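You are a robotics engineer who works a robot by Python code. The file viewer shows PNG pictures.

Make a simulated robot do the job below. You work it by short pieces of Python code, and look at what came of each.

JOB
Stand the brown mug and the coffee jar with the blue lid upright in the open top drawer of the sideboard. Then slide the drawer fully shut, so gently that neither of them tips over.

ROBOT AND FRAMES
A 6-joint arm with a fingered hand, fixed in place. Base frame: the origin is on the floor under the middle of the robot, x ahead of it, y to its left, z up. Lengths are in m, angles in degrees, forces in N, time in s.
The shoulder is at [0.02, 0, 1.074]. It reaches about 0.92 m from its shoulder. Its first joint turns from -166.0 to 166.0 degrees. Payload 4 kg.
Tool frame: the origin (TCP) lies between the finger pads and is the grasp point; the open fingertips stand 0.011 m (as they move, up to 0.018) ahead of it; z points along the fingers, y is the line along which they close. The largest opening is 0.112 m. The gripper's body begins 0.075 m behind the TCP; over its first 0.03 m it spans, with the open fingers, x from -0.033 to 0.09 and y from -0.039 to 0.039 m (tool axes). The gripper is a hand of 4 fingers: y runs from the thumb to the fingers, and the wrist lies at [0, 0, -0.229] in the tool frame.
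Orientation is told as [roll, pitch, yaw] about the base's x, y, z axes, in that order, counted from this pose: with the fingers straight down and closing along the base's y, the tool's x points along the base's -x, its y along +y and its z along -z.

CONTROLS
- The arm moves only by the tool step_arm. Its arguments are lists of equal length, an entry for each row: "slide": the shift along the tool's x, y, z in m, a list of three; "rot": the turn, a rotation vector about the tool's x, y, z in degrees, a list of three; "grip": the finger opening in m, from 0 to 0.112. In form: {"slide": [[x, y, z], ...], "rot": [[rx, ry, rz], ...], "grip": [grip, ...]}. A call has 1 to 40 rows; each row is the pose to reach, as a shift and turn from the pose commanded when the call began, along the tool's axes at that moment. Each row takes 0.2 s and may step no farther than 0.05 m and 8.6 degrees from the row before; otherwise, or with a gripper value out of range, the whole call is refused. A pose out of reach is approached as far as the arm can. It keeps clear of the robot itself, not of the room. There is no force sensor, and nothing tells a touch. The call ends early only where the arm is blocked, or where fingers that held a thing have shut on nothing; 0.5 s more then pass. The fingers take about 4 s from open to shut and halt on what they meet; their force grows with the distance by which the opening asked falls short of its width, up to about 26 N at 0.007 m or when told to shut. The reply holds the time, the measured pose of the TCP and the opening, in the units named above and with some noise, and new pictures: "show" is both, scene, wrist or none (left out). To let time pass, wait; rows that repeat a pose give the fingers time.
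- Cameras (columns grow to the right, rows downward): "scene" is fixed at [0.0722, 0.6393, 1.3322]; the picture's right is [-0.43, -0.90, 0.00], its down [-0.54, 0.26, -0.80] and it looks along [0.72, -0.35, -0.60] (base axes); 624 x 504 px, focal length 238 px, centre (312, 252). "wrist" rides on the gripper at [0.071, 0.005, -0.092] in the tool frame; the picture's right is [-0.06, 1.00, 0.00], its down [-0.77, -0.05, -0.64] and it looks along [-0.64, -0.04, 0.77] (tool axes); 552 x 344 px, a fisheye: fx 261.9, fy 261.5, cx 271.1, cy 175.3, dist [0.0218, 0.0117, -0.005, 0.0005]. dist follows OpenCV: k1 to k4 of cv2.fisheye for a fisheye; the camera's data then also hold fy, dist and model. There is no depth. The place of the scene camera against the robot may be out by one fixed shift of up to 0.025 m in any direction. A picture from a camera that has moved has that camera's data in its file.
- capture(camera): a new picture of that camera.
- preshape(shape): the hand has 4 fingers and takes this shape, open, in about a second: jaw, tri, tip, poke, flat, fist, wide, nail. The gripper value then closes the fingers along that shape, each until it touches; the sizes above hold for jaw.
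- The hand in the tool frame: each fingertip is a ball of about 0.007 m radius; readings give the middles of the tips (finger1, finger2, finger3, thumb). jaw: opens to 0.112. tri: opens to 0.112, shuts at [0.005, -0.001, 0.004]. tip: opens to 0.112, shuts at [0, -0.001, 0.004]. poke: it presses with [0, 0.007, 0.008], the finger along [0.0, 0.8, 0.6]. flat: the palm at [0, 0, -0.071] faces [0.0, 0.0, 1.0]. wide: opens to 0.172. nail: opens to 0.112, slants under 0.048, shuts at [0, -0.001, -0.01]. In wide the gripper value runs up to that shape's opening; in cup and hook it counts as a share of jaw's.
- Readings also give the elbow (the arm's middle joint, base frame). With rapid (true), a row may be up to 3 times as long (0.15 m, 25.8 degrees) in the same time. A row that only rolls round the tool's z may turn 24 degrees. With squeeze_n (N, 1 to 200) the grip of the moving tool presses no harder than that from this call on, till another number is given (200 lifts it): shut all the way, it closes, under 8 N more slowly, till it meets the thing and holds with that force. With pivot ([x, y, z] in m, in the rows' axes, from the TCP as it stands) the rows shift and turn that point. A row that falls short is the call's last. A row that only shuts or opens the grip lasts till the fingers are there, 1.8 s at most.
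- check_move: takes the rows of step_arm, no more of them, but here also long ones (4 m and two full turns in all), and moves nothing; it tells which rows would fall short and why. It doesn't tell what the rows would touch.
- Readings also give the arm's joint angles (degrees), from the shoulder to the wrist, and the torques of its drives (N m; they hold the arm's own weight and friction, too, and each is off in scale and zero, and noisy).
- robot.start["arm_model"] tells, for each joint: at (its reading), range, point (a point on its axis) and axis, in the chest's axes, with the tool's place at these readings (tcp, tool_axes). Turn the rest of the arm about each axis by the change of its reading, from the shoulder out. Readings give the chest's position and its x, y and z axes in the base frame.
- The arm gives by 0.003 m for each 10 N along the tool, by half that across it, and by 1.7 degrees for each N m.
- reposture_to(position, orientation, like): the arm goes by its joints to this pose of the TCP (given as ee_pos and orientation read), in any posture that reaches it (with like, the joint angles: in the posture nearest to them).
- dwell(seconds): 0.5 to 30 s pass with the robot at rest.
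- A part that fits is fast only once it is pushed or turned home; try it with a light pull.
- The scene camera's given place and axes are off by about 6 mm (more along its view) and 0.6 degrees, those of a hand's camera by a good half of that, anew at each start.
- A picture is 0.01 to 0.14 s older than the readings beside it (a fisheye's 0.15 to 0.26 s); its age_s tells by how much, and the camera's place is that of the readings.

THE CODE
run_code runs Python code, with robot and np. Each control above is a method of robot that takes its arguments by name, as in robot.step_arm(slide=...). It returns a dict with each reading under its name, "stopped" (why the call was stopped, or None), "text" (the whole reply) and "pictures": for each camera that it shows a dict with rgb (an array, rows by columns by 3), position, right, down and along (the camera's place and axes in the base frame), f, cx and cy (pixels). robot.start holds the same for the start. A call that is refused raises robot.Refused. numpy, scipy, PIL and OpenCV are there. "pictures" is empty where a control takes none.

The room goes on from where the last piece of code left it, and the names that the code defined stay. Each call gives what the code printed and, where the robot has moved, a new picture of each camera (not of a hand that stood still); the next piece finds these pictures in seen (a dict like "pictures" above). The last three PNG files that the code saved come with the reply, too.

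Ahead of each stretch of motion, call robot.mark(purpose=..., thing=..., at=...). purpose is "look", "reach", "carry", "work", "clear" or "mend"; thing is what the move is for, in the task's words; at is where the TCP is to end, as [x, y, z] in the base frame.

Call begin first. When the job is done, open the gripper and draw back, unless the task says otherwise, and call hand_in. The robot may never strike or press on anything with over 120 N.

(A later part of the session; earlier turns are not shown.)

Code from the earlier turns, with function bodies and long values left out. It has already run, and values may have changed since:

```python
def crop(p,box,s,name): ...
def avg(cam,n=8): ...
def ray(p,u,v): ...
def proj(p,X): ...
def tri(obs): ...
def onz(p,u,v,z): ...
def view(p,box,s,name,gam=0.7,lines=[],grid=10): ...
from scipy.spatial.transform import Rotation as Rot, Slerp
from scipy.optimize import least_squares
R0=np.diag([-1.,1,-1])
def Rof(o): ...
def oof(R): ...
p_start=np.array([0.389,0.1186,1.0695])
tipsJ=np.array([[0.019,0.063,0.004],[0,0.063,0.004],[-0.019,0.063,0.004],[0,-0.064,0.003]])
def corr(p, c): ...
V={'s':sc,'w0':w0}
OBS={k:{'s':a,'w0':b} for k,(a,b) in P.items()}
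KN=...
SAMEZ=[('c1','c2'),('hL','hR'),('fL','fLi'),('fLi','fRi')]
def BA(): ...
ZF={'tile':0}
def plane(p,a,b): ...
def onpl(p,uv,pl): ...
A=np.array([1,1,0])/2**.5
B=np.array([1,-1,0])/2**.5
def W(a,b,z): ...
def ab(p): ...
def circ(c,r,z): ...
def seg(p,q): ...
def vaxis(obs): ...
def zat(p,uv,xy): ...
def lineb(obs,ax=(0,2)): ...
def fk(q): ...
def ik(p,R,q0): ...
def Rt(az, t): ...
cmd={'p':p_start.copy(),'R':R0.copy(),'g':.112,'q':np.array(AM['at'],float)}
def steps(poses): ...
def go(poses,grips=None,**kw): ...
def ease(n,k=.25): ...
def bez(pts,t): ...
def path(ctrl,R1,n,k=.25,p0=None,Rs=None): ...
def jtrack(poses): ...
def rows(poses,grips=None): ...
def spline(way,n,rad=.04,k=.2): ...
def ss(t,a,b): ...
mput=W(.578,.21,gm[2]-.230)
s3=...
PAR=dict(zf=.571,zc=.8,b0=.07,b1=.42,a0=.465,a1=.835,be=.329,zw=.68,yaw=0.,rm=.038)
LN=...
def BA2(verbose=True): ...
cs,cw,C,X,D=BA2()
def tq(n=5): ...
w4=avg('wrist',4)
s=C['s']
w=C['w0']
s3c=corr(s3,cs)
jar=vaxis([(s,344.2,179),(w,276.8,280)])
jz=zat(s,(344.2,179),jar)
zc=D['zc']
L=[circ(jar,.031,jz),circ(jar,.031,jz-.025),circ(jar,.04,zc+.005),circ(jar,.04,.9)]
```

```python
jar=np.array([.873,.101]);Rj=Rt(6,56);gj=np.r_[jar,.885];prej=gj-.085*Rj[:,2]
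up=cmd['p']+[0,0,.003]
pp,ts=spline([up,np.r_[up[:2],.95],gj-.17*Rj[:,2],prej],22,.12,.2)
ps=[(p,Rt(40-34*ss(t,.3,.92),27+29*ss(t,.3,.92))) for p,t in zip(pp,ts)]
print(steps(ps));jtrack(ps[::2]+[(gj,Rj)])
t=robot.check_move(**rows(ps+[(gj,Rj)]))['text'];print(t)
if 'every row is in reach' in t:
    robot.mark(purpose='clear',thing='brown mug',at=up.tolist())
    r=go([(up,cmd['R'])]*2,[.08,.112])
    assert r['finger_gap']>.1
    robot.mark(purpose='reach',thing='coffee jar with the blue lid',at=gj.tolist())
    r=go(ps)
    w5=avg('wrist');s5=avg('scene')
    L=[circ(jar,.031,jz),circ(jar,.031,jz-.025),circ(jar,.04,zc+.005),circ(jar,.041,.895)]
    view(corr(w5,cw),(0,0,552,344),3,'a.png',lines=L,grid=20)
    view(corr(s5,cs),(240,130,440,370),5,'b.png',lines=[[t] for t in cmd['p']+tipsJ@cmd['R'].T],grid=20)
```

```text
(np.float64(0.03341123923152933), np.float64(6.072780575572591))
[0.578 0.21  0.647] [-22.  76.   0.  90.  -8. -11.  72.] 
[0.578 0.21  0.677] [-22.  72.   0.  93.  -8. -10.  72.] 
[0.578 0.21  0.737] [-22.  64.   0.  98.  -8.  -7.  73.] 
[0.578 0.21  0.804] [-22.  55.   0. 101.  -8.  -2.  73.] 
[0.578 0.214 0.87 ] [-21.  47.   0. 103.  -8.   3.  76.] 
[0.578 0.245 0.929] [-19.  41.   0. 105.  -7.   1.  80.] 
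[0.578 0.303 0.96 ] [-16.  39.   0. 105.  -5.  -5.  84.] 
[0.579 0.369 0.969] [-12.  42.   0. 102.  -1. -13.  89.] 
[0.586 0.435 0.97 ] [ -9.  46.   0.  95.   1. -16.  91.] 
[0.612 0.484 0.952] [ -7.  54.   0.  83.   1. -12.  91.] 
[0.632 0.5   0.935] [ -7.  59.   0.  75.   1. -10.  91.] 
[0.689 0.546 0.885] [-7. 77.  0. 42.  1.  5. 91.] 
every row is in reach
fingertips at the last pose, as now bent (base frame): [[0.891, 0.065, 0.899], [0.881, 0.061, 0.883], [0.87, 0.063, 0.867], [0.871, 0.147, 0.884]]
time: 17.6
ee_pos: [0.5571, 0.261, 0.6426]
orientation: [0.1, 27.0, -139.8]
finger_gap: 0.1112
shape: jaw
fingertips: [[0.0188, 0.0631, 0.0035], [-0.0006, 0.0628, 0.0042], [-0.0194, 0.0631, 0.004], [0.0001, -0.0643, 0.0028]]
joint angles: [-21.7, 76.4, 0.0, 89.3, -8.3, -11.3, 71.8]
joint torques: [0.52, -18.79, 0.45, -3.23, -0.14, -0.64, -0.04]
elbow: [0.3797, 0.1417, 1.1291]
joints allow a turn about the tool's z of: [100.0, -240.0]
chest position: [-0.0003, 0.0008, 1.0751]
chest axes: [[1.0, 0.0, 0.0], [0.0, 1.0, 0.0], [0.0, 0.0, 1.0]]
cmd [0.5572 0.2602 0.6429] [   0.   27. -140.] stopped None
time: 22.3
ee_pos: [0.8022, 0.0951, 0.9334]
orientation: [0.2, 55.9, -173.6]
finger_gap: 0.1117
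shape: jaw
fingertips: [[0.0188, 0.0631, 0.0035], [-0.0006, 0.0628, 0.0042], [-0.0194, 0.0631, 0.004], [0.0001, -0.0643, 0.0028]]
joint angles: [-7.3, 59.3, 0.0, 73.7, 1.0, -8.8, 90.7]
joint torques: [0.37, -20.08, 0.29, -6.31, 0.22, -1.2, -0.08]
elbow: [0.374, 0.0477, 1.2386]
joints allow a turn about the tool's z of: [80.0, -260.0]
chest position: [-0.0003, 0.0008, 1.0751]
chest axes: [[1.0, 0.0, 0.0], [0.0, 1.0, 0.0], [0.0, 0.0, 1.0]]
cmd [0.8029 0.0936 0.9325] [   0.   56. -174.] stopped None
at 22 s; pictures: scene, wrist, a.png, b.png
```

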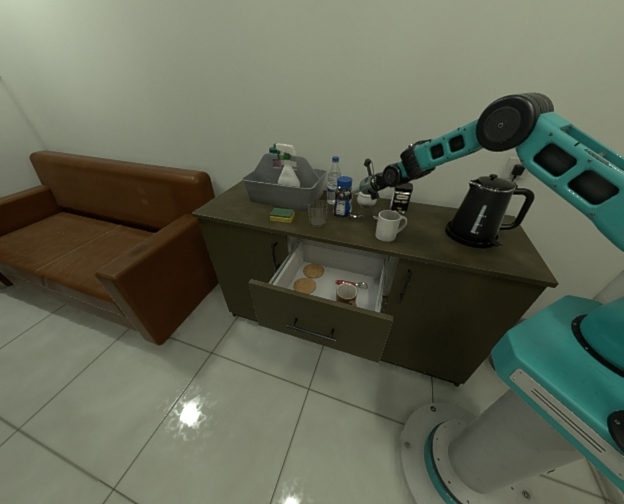

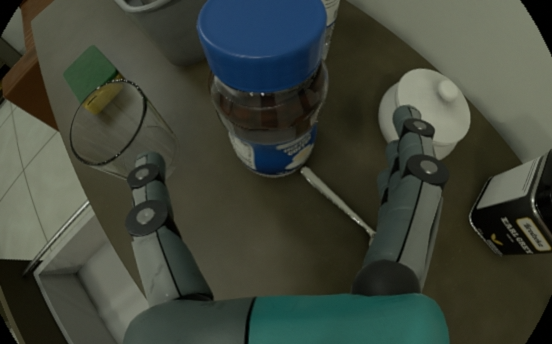

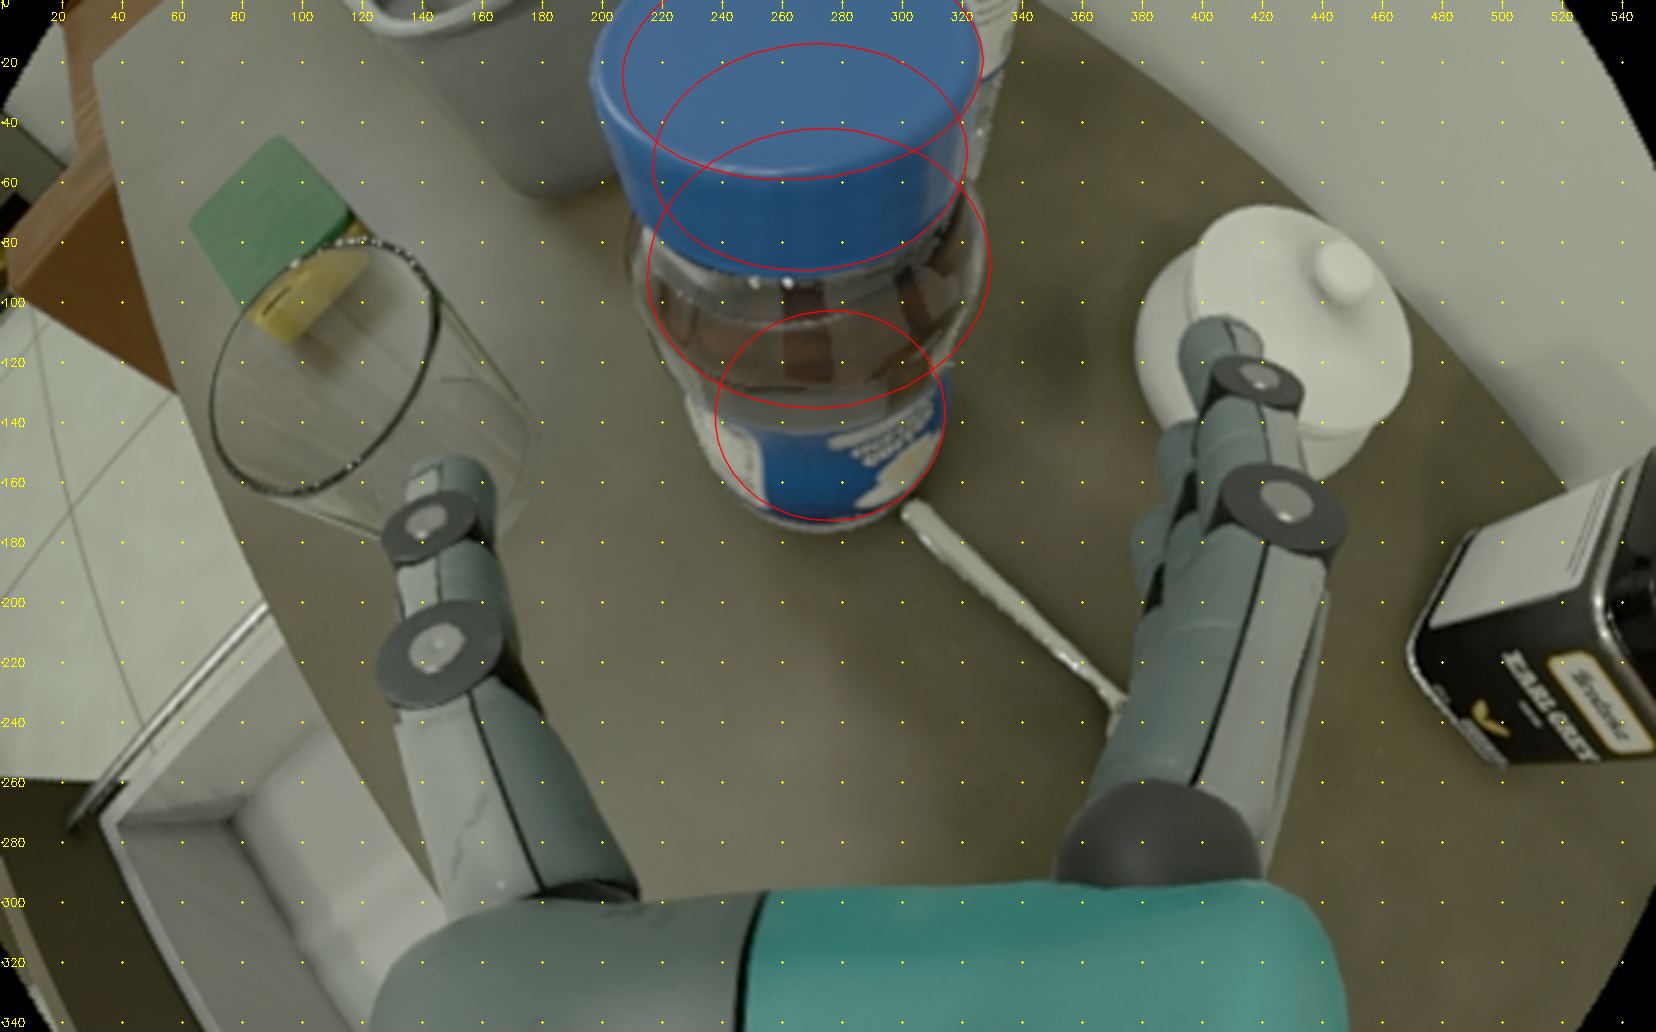

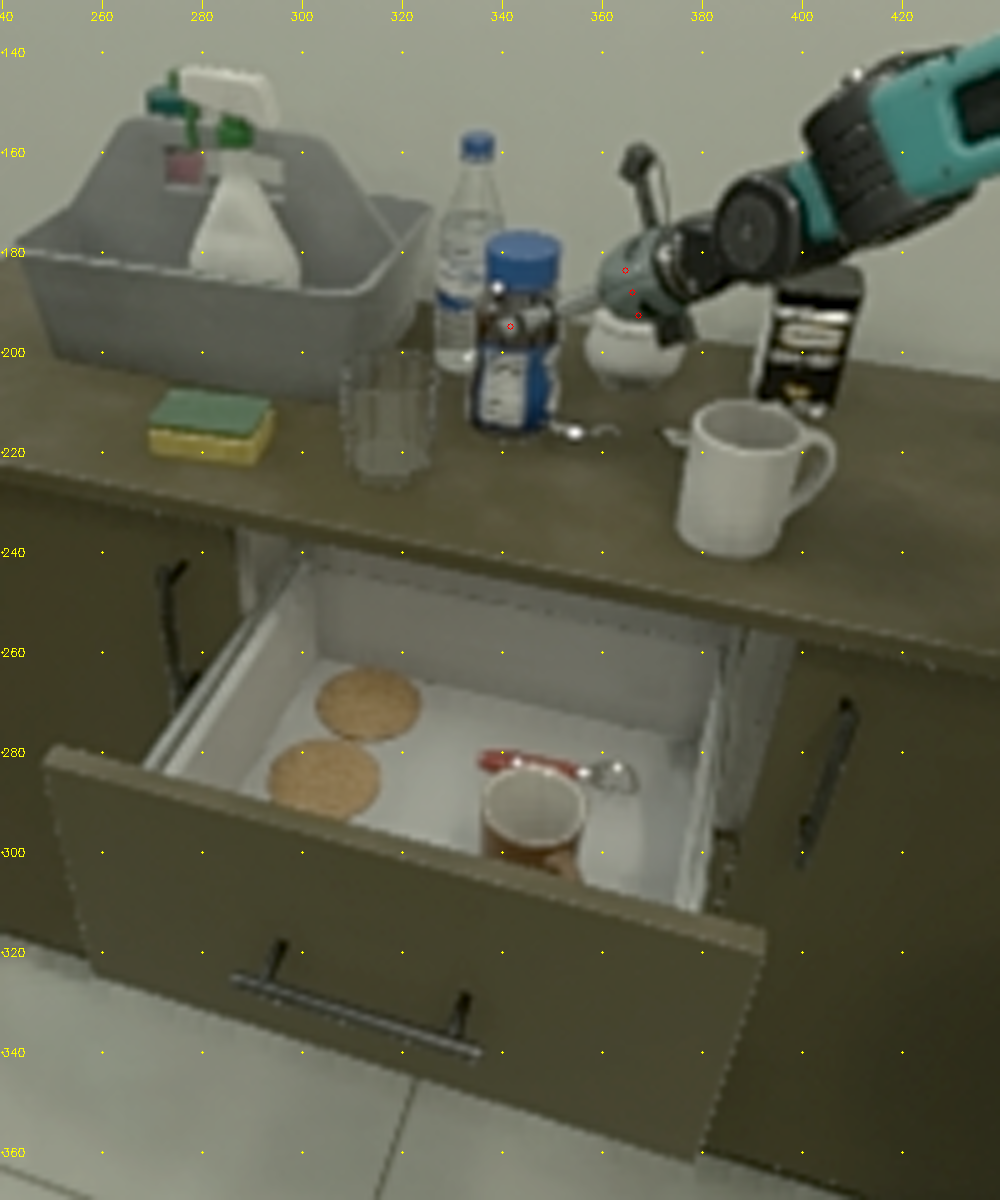

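```python
w5c=corr(w5,cw);s5c=corr(s5,cs)
uvs=[(206,0),(197,18),(198,33),(210,47),(235,56),(265,58),(295,53),(318,40),(326,20),(321,0)]
def f(x): return np.r_[[(np.linalg.norm(onz(w5c,*u,x[2])[:2]-x[:2])-x[3])/.0007 for u in uvs],(proj(s,x[:3])[0]-[344.2,179])/.5]
print('lid',least_squares(f,[*jar,jz,.031]).x)
pm=np.array(r['ee_pos']);Rr=Rof(r['orientation'])
for uv in [(371,195),(374,198.8),(378.5,197),(378,192)]:
    p=onpl(s5c,uv,(pm,Rr[:,1]));print('block',Rr.T@(p-pm),p-pm)
for uv in [(369,286),(372,288.5),(378,283),(378,279)]:
    Rq=Rt(40,27);pq=np.array([0.5571,0.2592,0.6628]);p=onpl(s,uv,(pq,Rq[:,1]));print('block s3',Rq.T@(p-pq))
for uv in [(442,160),(446,146)]:
    for y in [0,.02]:
        p=onpl(s,uv,(p_start+[0,y,0],R0[:,1]));print('block s0',R0.T@(p-p_start))
print('mug now',ab(onz(s,346.3,290.7,.666)))
view(s5c,(340,150,420,215),14,'a.png',gam=.5)
view(corr(s3,cs),(330,245,400,310),14,'b.png',gam=.5)
```

```text
lid [0.872  0.1034 0.9618 0.0331]
block [-0.0366  0.     -0.0859] [-0.0911 -0.0099  0.0178]
block [-0.0533  0.     -0.0959] [-0.1086 -0.0118  0.0096]
block [-0.0521  0.     -0.1204] [-0.1282 -0.014   0.0244]
block [-0.0347  0.     -0.1245] [-0.1218 -0.0132  0.0411]
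block s3 [-0.0396  0.     -0.0884]
block s3 [-0.0534 -0.     -0.0871]
block s3 [-0.0519 -0.     -0.1237]
block s3 [-0.0412 -0.     -0.1381]
block s0 [-0.0552  0.     -0.0848]
block s0 [-0.0405  0.02   -0.0914]
block s0 [-0.0565  0.     -0.1155]
block s0 [-0.0418  0.02   -0.1209]
mug now [0.5791 0.2108 0.666 ]
at 22 s; pictures: a.png, b.png
```

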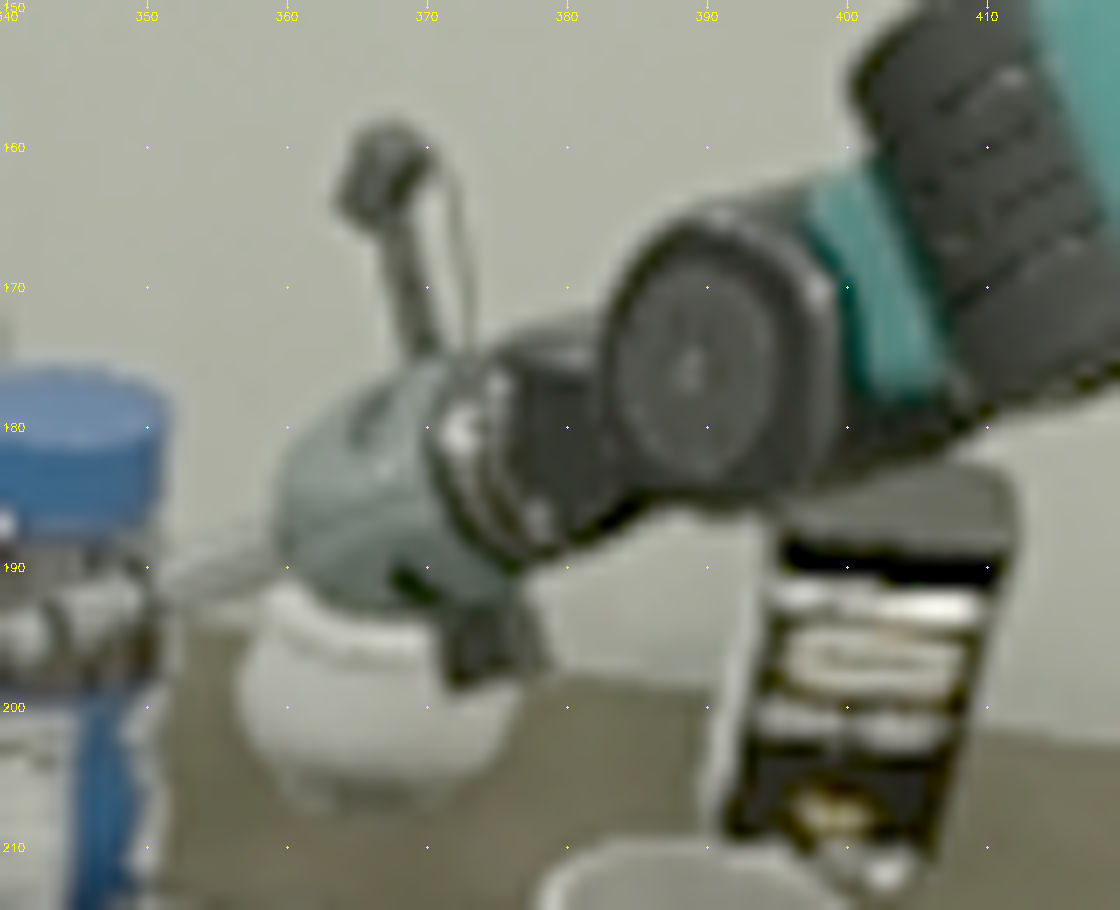

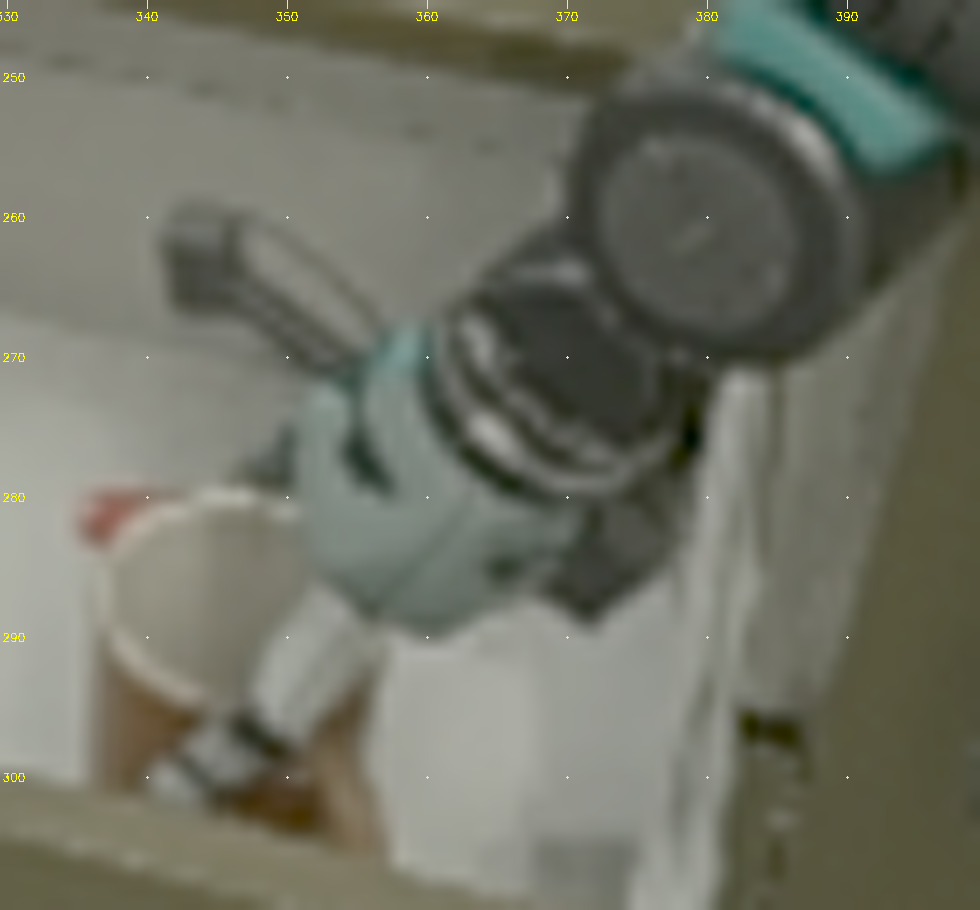

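```python
jar=np.array([.872,.1034]);jz=.9618
gj=np.array([.8715,.1025,.8865])
robot.mark(purpose='reach',thing='coffee jar with the blue lid',at=gj.tolist())
ps=path([gj],Rj,8,.35)
r=go(ps+[ps[-1]]*2,[.112]*7+[.108,.06,.06],squeeze_n=24)
gj_meas=np.array(r['ee_pos'])
w6=avg('wrist',4);s6=avg('scene',4)
view(corr(w6,cw),(0,0,552,344),3,'a.png',lines=[circ(jar,.033,jz)],grid=20)
view(corr(s6,cs),(300,145,420,245),9,'b.png')
```

```text
time: 26.2
ee_pos: [0.872, 0.103, 0.8863]
orientation: [0.4, 55.8, -173.5]
finger_gap: 0.0664
shape: jaw
fingertips: [[0.0195, 0.0382, 0.0038], [0.0001, 0.0417, 0.0042], [-0.0187, 0.0371, 0.0041], [-0.0003, -0.0425, 0.0027]]
joint angles: [-7.3, 76.6, 0.0, 42.3, 1.0, 5.3, 90.4]
joint torques: [1.4, -22.02, 0.1, -7.88, 0.34, -1.28, -0.02]
elbow: [0.4029, 0.0489, 1.1313]
joints allow a turn about the tool's z of: [80.0, -260.0]
chest position: [-0.0003, 0.0008, 1.0751]
chest axes: [[1.0, 0.0, 0.0], [0.0, 1.0, 0.0], [0.0, 0.0, 1.0]]
cmd [0.8715 0.1025 0.8865] [   0.   56. -174.] stopped None
at 26 s; pictures: scene, wrist, a.png, b.png
```

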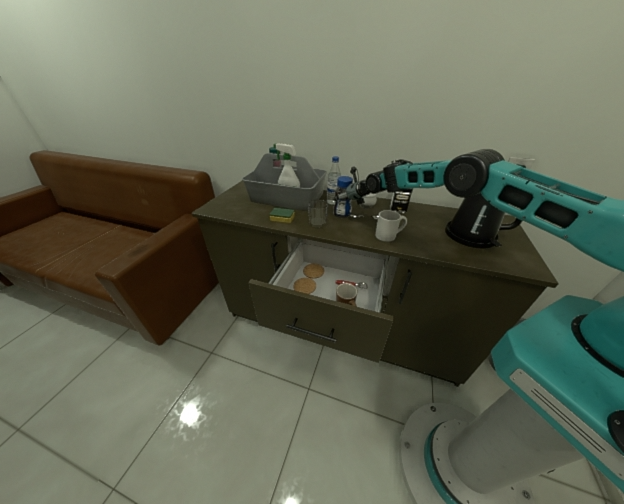

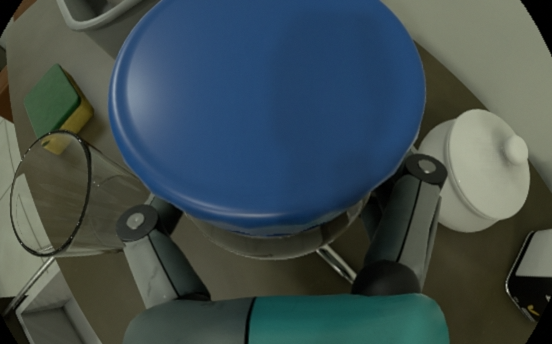

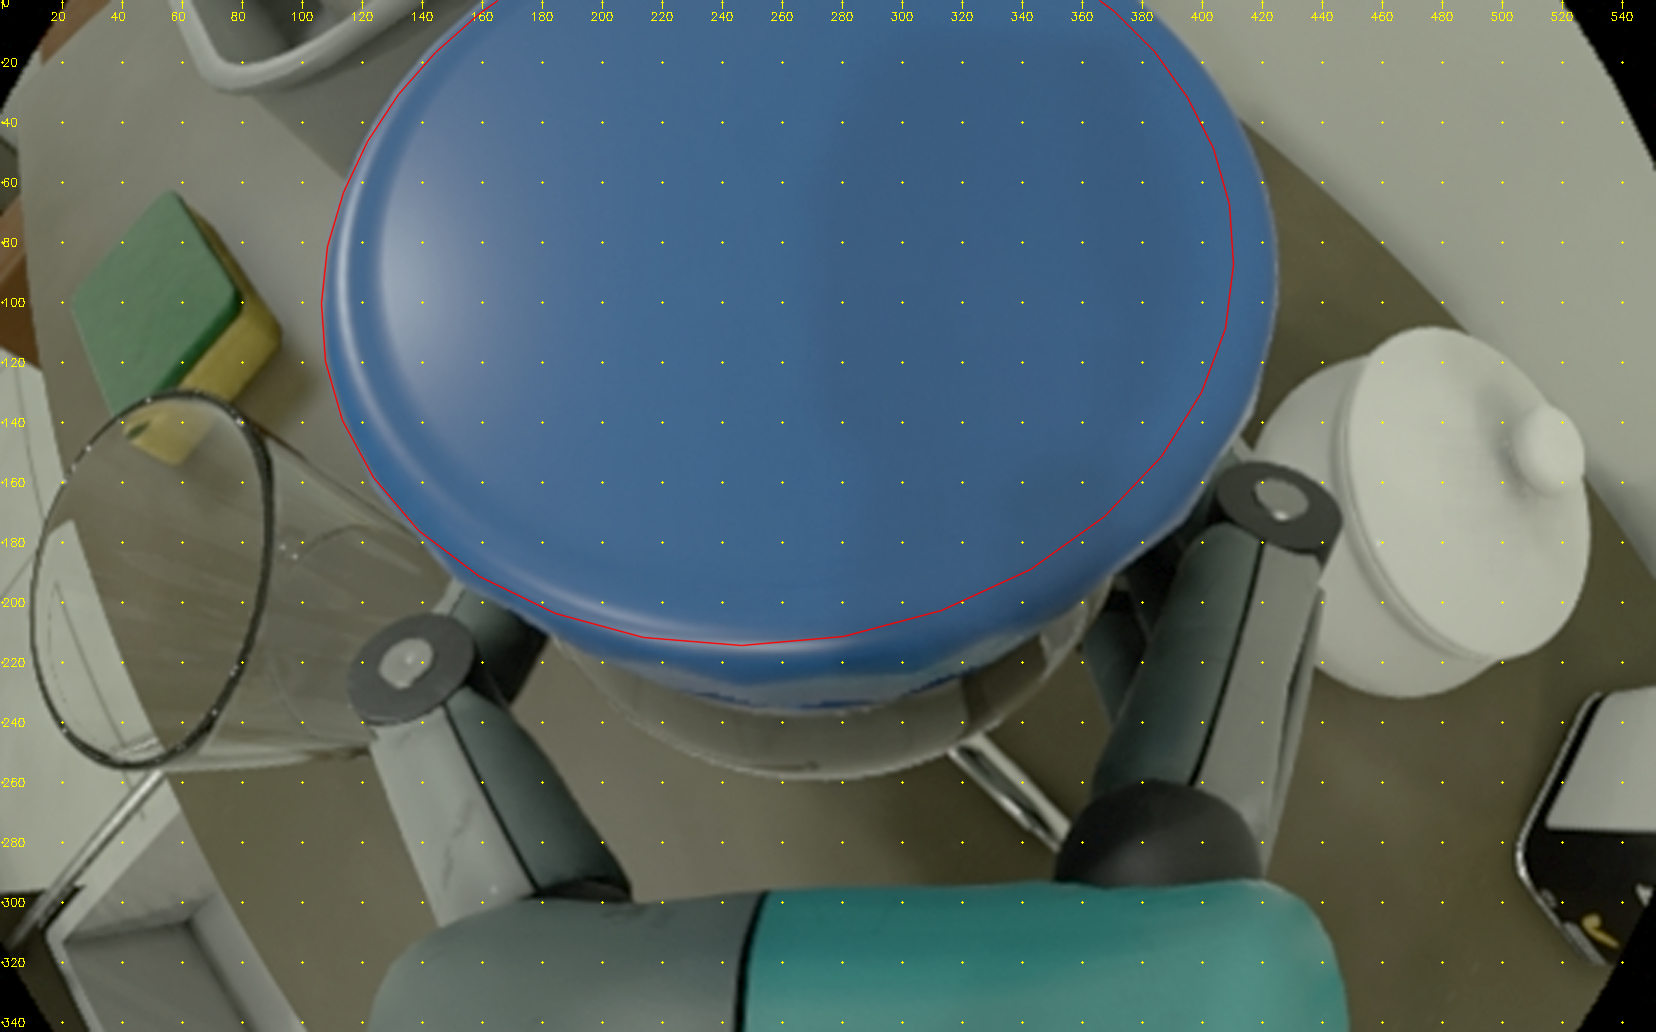

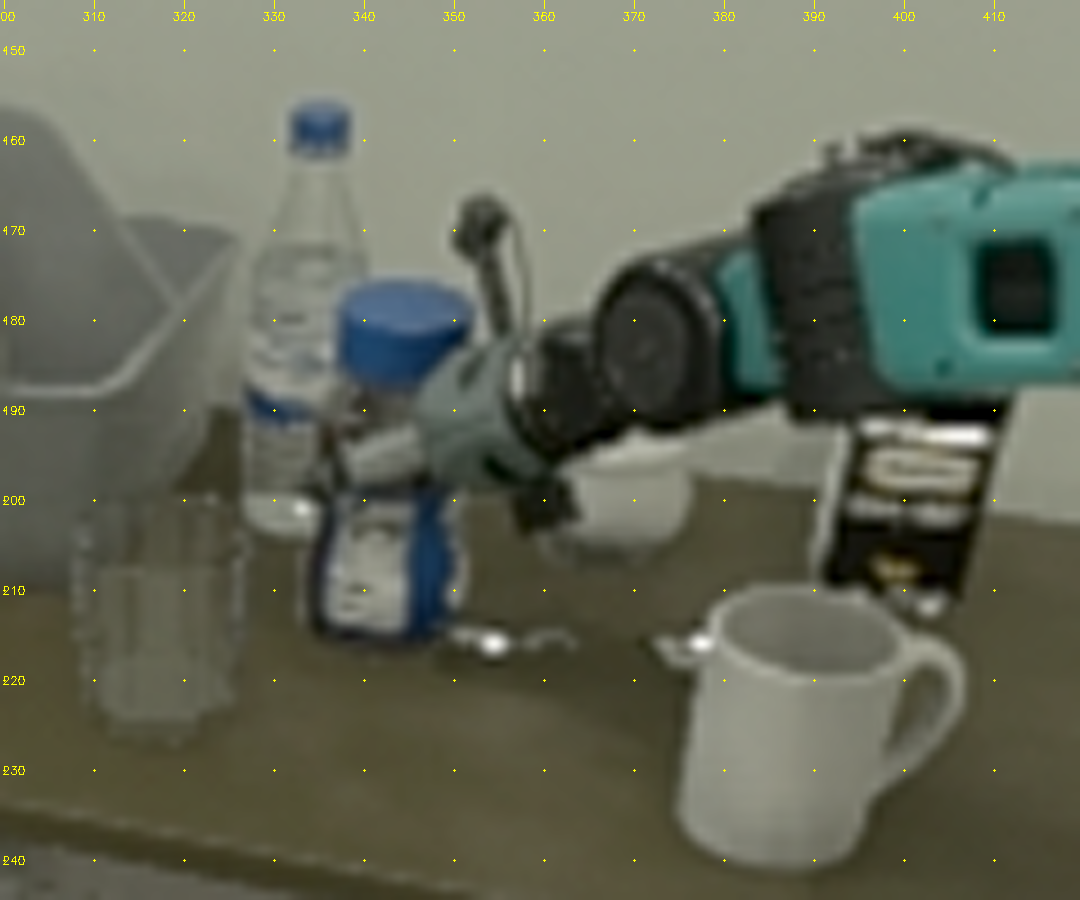

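```python
jput=W(.757,.157,gj[2]-.2275)
pp,ts=spline([gj,gj+[-.008,0,.125],W(.70,.33,gj[2]+.125),np.r_[jput[:2],gj[2]+.09],jput+[0,0,.025]],32,.07,.2)
ps=[(p,Rt(6+39*ss(t,.12,.62),56)) for p,t in zip(pp,ts)]
print(steps(ps));jtrack(ps[::2]+[(jput,ps[-1][1])])
t=robot.check_move(**rows(ps+[(jput,ps[-1][1])]))['text'];print(t)
if 'every row is in reach' in t:
    robot.mark(purpose='carry',thing='coffee jar with the blue lid',at=jput.tolist())
    r=go(ps,.05)
    w7=avg('wrist',4);s7=avg('scene')
    view(corr(w7,cw),(0,0,552,344),3,'a.png',grid=20,lines=[circ(jput,.04,.57)])
    view(corr(s7,cs),(240,200,420,370),6,'b.png')
```

```text
(np.float64(0.029850503187598403), np.float64(4.553414400835745))
[0.689 0.544 0.889] [-7. 76.  0. 43.  1.  5. 91.] 
[0.688 0.543 0.907] [-7. 74.  0. 44.  1.  6. 91.] 
[0.686 0.541 0.945] [-7. 70.  0. 47.  1.  8. 91.] 
[0.685 0.521 0.995] [-9. 63.  0. 52.  2.  9. 91.] 
[0.689 0.465 1.011] [-12.  56.   0.  64.   1.   4.  91.] 
[0.694 0.405 1.011] [-14.  52.   0.  74.  -4.  -2.  87.] 
[0.701 0.346 1.009] [-15.  49.   0.  80. -10.  -5.  83.] 
[0.714 0.288 1.003] [-18.  49.   0.  82. -15.  -6.  78.] 
[0.732 0.233 0.992] [-21.  50.   0.  82. -18.  -6.  76.] 
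[0.749 0.181 0.97 ] [-26.  53.   0.  82. -16.  -9.  77.] 
[0.757 0.157 0.917] [-29.  58.   0.  82. -14. -14.  77.] 
[0.757 0.157 0.858] [-29.  65.   0.  80. -14. -19.  76.] 
[0.757 0.157 0.798] [-29.  72.   0.  76. -15. -22.  75.] 
[0.757 0.157 0.742] [-29.  79.   0.  71. -15. -24.  74.] 
[0.757 0.157 0.705] [-29.  85.   0.  66. -15. -24.  74.] 
[0.757 0.157 0.686] [-29.  87.   0.  63. -15. -24.  74.] 
[0.757 0.157 0.659] [-29.  92.   0.  58. -15. -24.  75.] 
every row is in reach
fingertips at the last pose, as now bent (base frame): [[0.683, 0.407, 0.673], [0.679, 0.397, 0.657], [0.668, 0.392, 0.641], [0.618, 0.456, 0.658]]
time: 33.0
ee_pos: [0.647, 0.4241, 0.684]
orientation: [0.3, 56.0, -134.7]
finger_gap: 0.0662
shape: jaw
fingertips: [[0.0195, 0.0382, 0.0038], [0.0001, 0.0417, 0.0042], [-0.0187, 0.0371, 0.0041], [-0.0004, -0.0431, 0.0021]]
joint angles: [-28.6, 87.8, 0.0, 62.3, -14.8, -24.2, 74.3]
joint torques: [-0.05, -23.44, 0.69, -7.39, -0.55, -2.16, -0.05]
elbow: [0.3628, 0.1874, 1.0529]
joints allow a turn about the tool's z of: [90.0, -240.0]
chest position: [-0.0002, 0.0009, 1.0751]
chest axes: [[1.0, 0.0, -0.0001], [0.0, 1.0, -0.0001], [0.0001, 0.0001, 1.0]]
cmd [0.6463 0.4243 0.684 ] [   0.   56. -135.] stopped None
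at 33 s; pictures: scene, wrist, a.png, b.png
```

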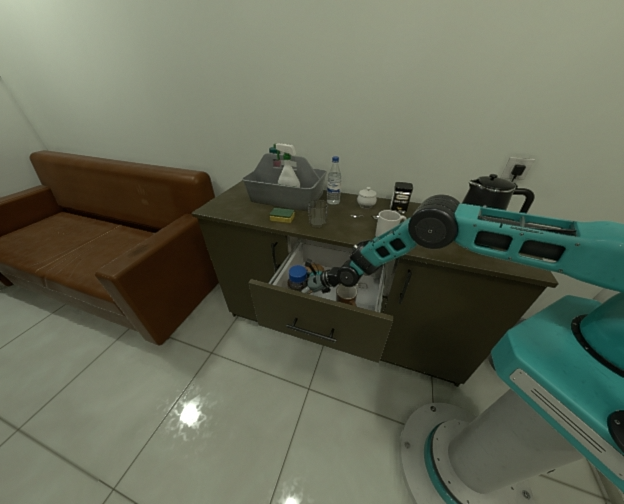

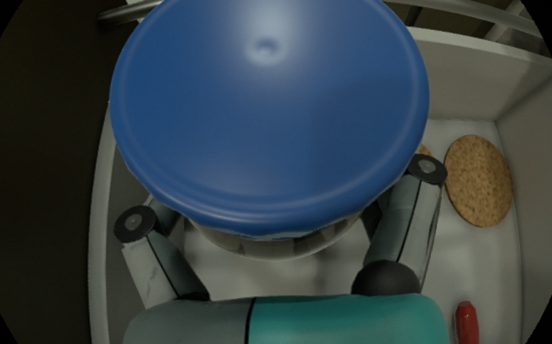

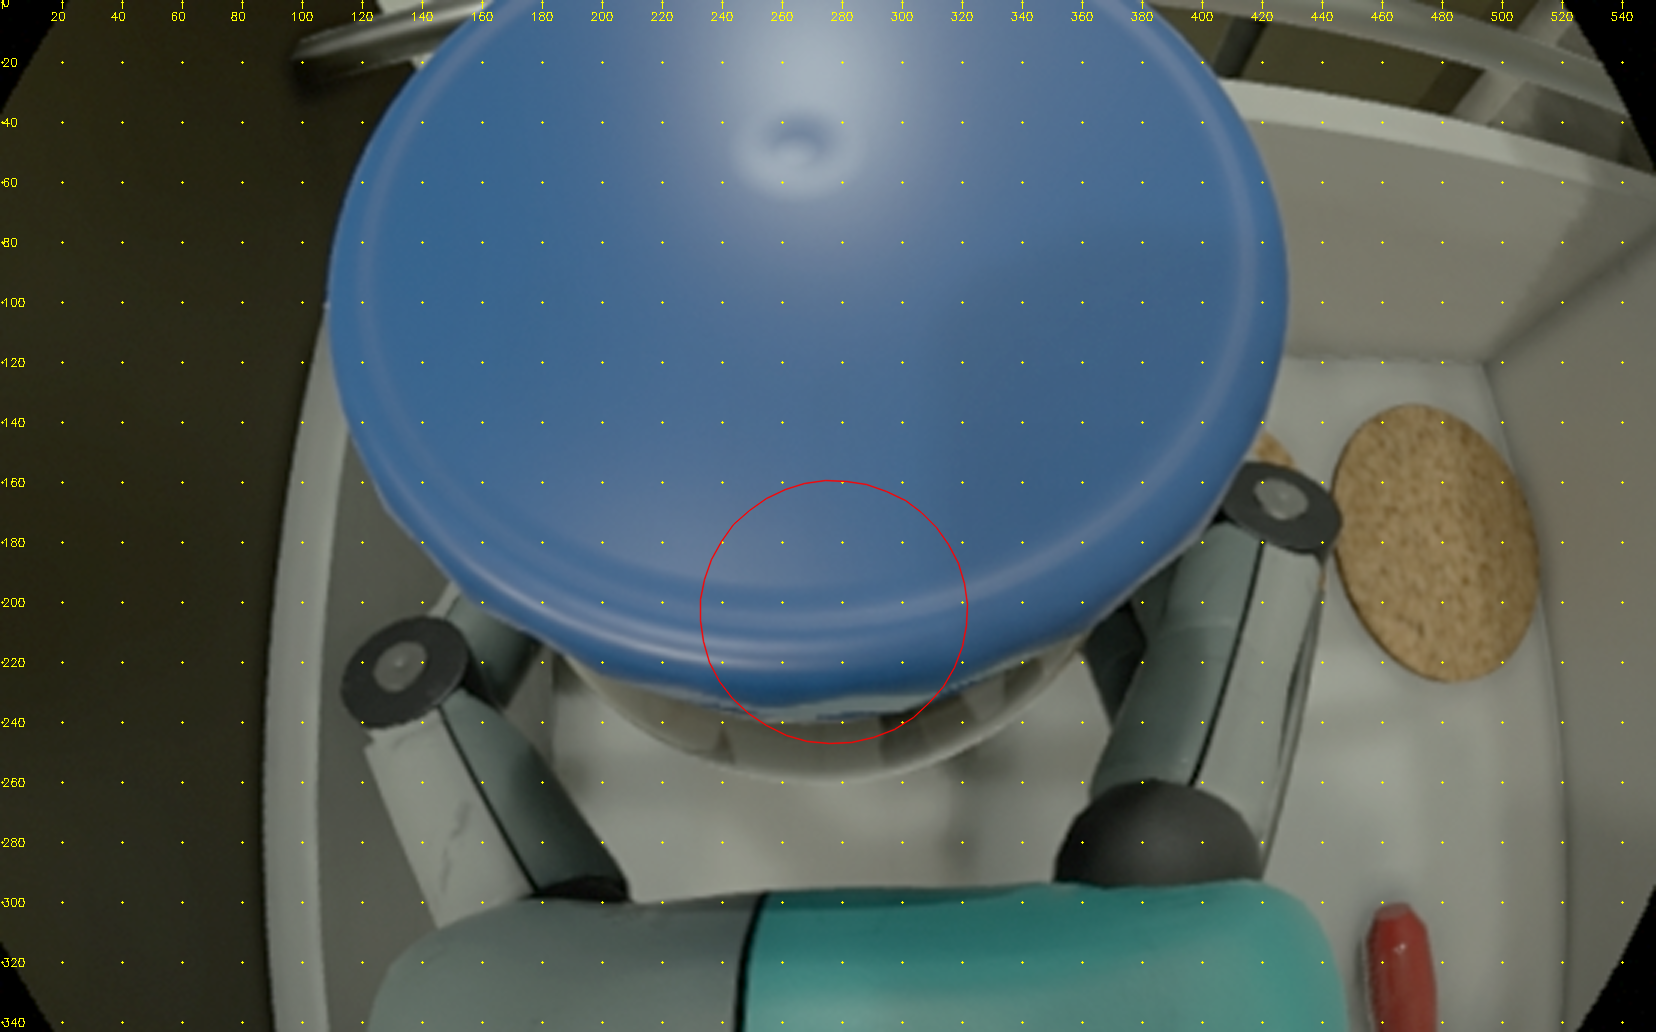

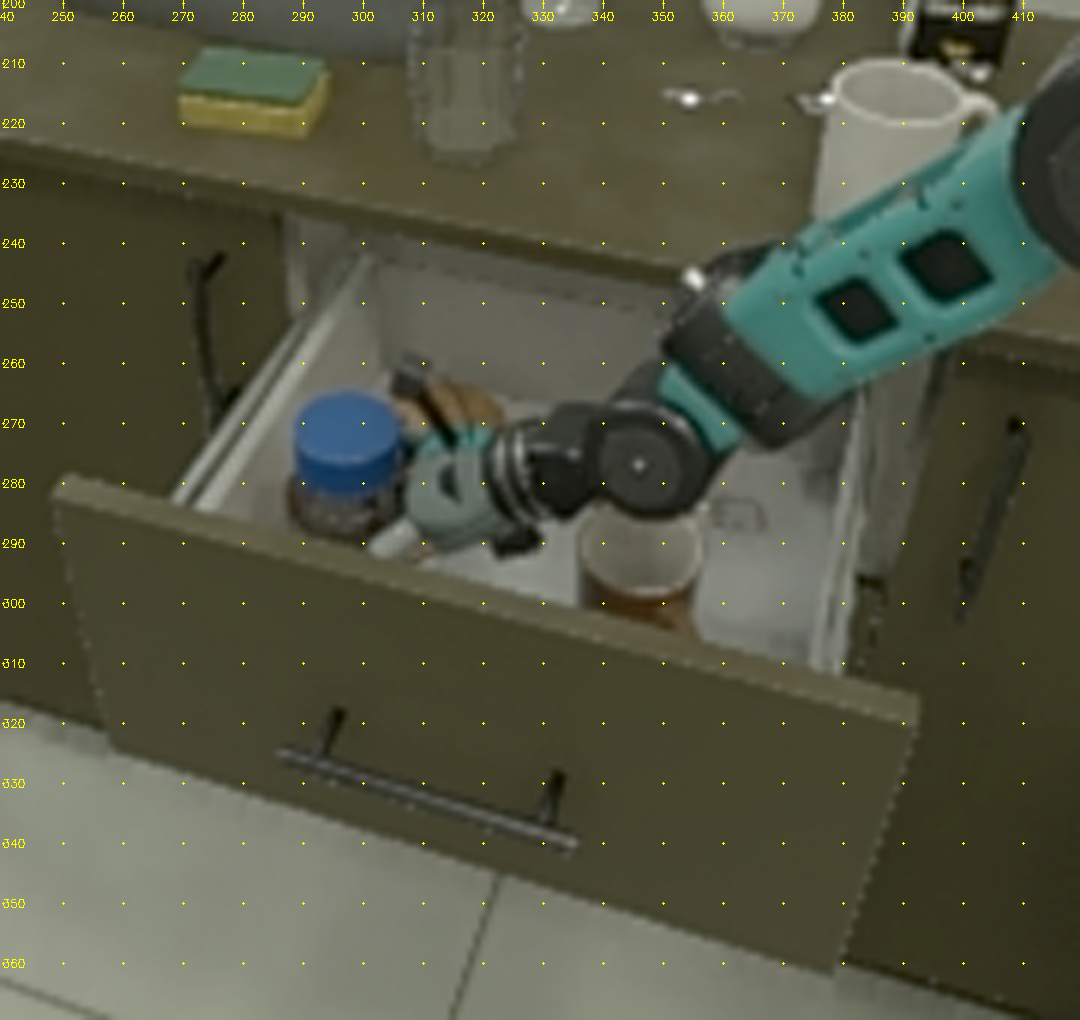

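```python
robot.mark(purpose='carry',thing='coffee jar with the blue lid',at=jput.tolist())
r=go(path([jput],cmd['R'],7,.45))
w8=avg('wrist',4)
view(corr(w8,cw),(0,0,552,344),3,'a.png',grid=20)
```

```text
time: 34.5
ee_pos: [0.6459, 0.4247, 0.6624]
orientation: [0.5, 56.1, -134.5]
finger_gap: 0.0661
shape: jaw
fingertips: [[0.0195, 0.0382, 0.0038], [-0.0004, 0.0406, 0.0049], [-0.0187, 0.0371, 0.0041], [0.0002, -0.0434, 0.0032]]
joint angles: [-28.6, 91.1, 0.0, 58.8, -14.8, -24.2, 74.3]
joint torques: [-0.19, -21.24, 0.15, -5.82, -0.53, -1.33, 0.07]
elbow: [0.3592, 0.1864, 1.0295]
joints allow a turn about the tool's z of: [90.0, -240.0]
chest position: [-0.0003, 0.0008, 1.0751]
chest axes: [[1.0, 0.0, 0.0], [0.0, 1.0, 0.0], [0.0, 0.0, 1.0]]
cmd [0.6463 0.4243 0.659 ] [   0.   56. -135.] stopped None
at 35 s; pictures: scene, wrist, a.png
```

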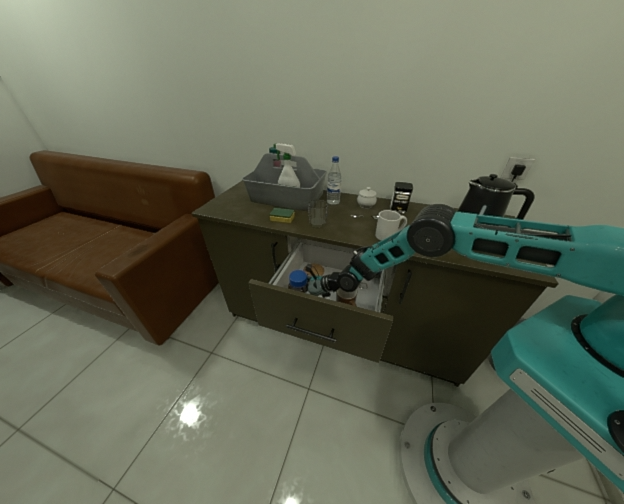

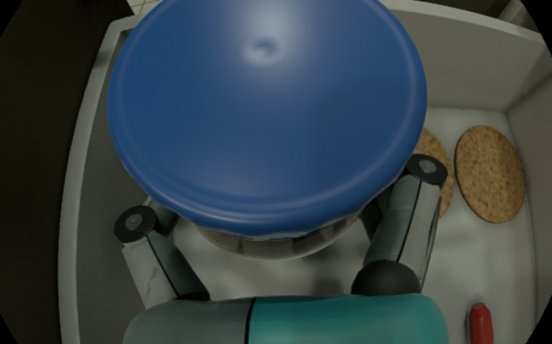

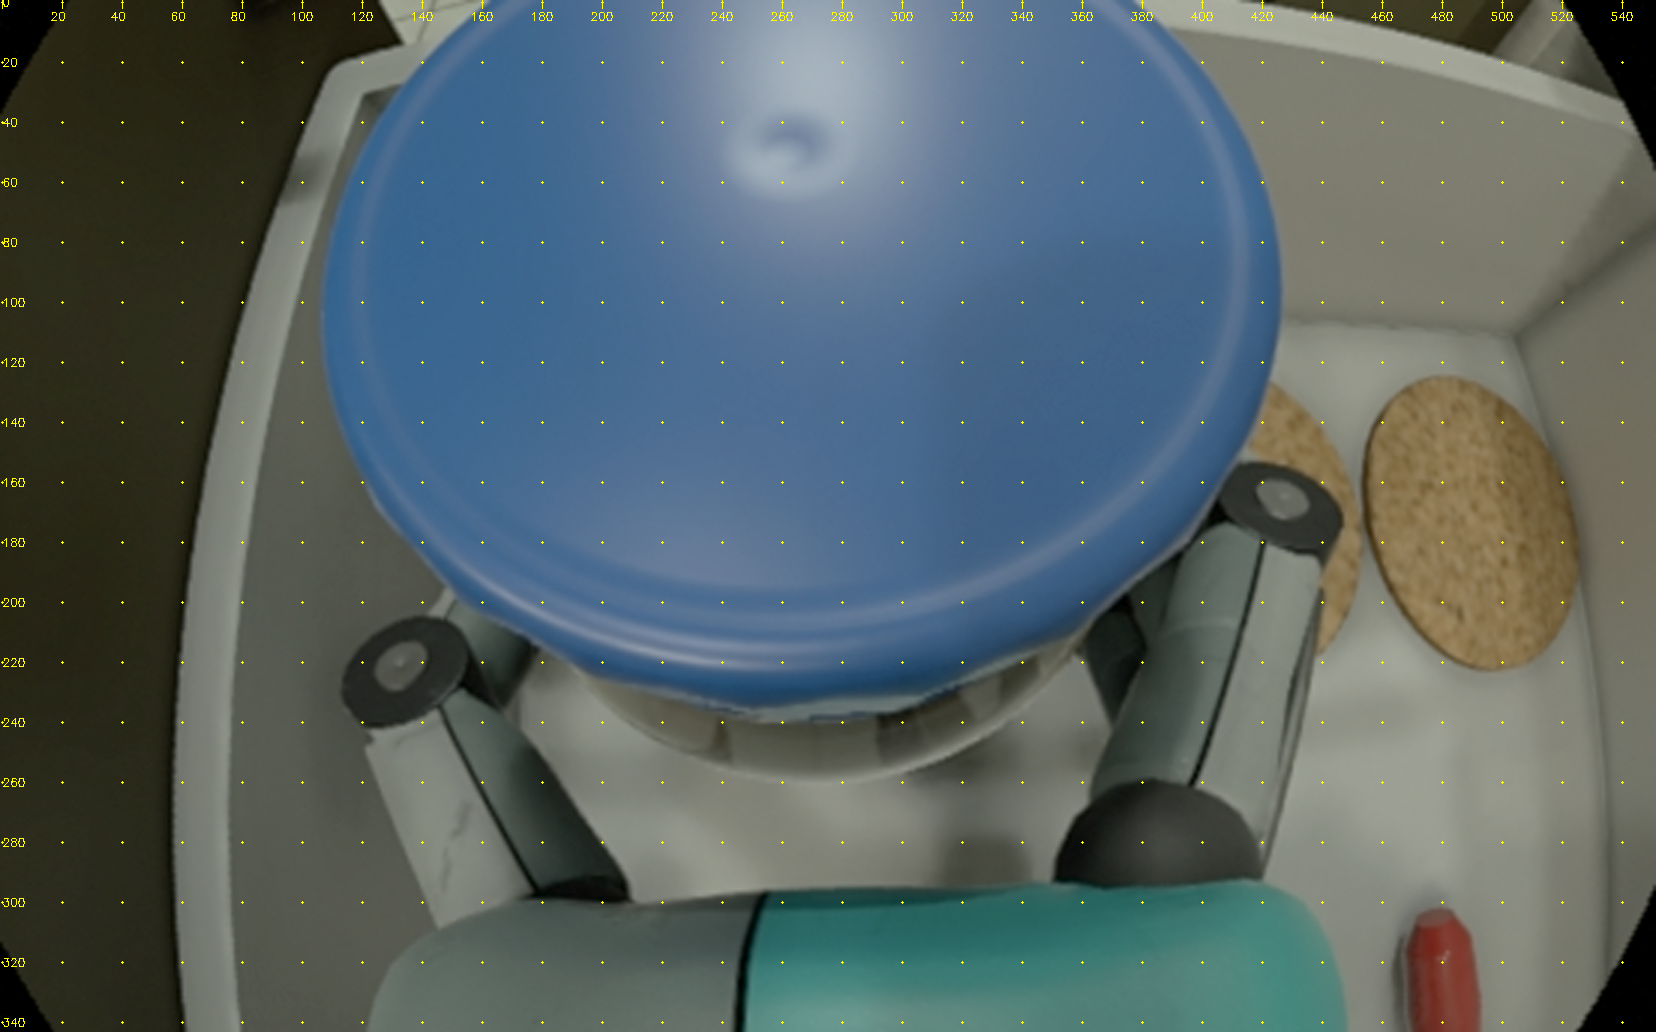

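```python
for o in [[(s,408.5,272),(w,234,89)],[(s,399.5,303),(w,243,62)],[(s,387,296),(w,249,83)]]:
    p,e=tri(o);print(ab(p),e)
print('door corner',ab(onz(s,286.3,235,.775)),ab(onpl(s,(287.5,250),(W(.879,0,0),A))),ab(onpl(s,(398,259),(W(.420,0,0),A))))
Rp=Rt(-38,60)
for b in [-.02,.15,.34]:
    q,c=ik(W(.63,b,.718),Rp,cmd['q']);print(q.round(),c,np.linalg.norm(fk(q)[2][5]-[.02,0,1.074]))
up=cmd['p']+[0,0,.003];back=W(.665,.157,.80)
ps=path([up-.075*cmd['R'][:,2]+[0,0,.01],back],cmd['R'],9,.35,p0=up)
robot.mark(purpose='clear',thing='coffee jar with the blue lid',at=back.tolist())
r=go([(up,cmd['R'])]*2+ps,[.075,.112]+[.112]*9)
w9=avg('wrist');s9=avg('scene')
view(corr(w9,cw),(0,0,552,344),3,'a.png',grid=20,lines=[circ(jput,.036,.572),circ(jput,.033,jz-.225)])
view(corr(s9,cs),(240,200,420,370),6,'b.png')
```

```text
[0.3746 0.3063 0.737 ] [0.0025, 0.0025]
[0.372  0.3032 0.5723] [0.0006, 0.0006]
[0.4202 0.3418 0.554 ] [0.0021, 0.0021]
door corner [0.8705 0.3333 0.775 ] [0.879  0.3501 0.6822] [0.42   0.3449 0.7579]
[-73. 101.   0.  25.  78.  34. 138.] 0.011310009623914015 0.6345857518505752
[-58. 104.   0.  22.  75.  27. 131.] 3.5290690228123107e-05 0.6395368931570257
[-39. 100.   0.  29.  61.  15. 130.] 3.1462094629499824e-17 0.652058829496538
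time: 38.2
ee_pos: [0.581, 0.3595, 0.8006]
orientation: [0.3, 56.0, -134.9]
finger_gap: 0.1108
shape: jaw
fingertips: [[0.0185, 0.0627, 0.0036], [0.0, 0.0626, 0.0039], [-0.0191, 0.062, 0.0045], [0.0004, -0.0636, 0.0036]]
joint angles: [-24.4, 65.0, 0.0, 99.7, -21.2, -36.9, 64.9]
joint torques: [0.72, -18.38, 0.29, -3.74, -0.55, -0.88, -0.1]
elbow: [0.3543, 0.153, 1.2023]
joints allow a turn about the tool's z of: [100.0, -230.0]
chest position: [-0.0003, 0.0008, 1.0751]
chest axes: [[1.0, 0.0, 0.0], [0.0, 1.0, 0.0], [0.0, 0.0, 1.0]]
cmd [0.5812 0.3592 0.8   ] [   0.   56. -135.] stopped None
at 38 s; pictures: scene, wrist, a.png, b.png
```

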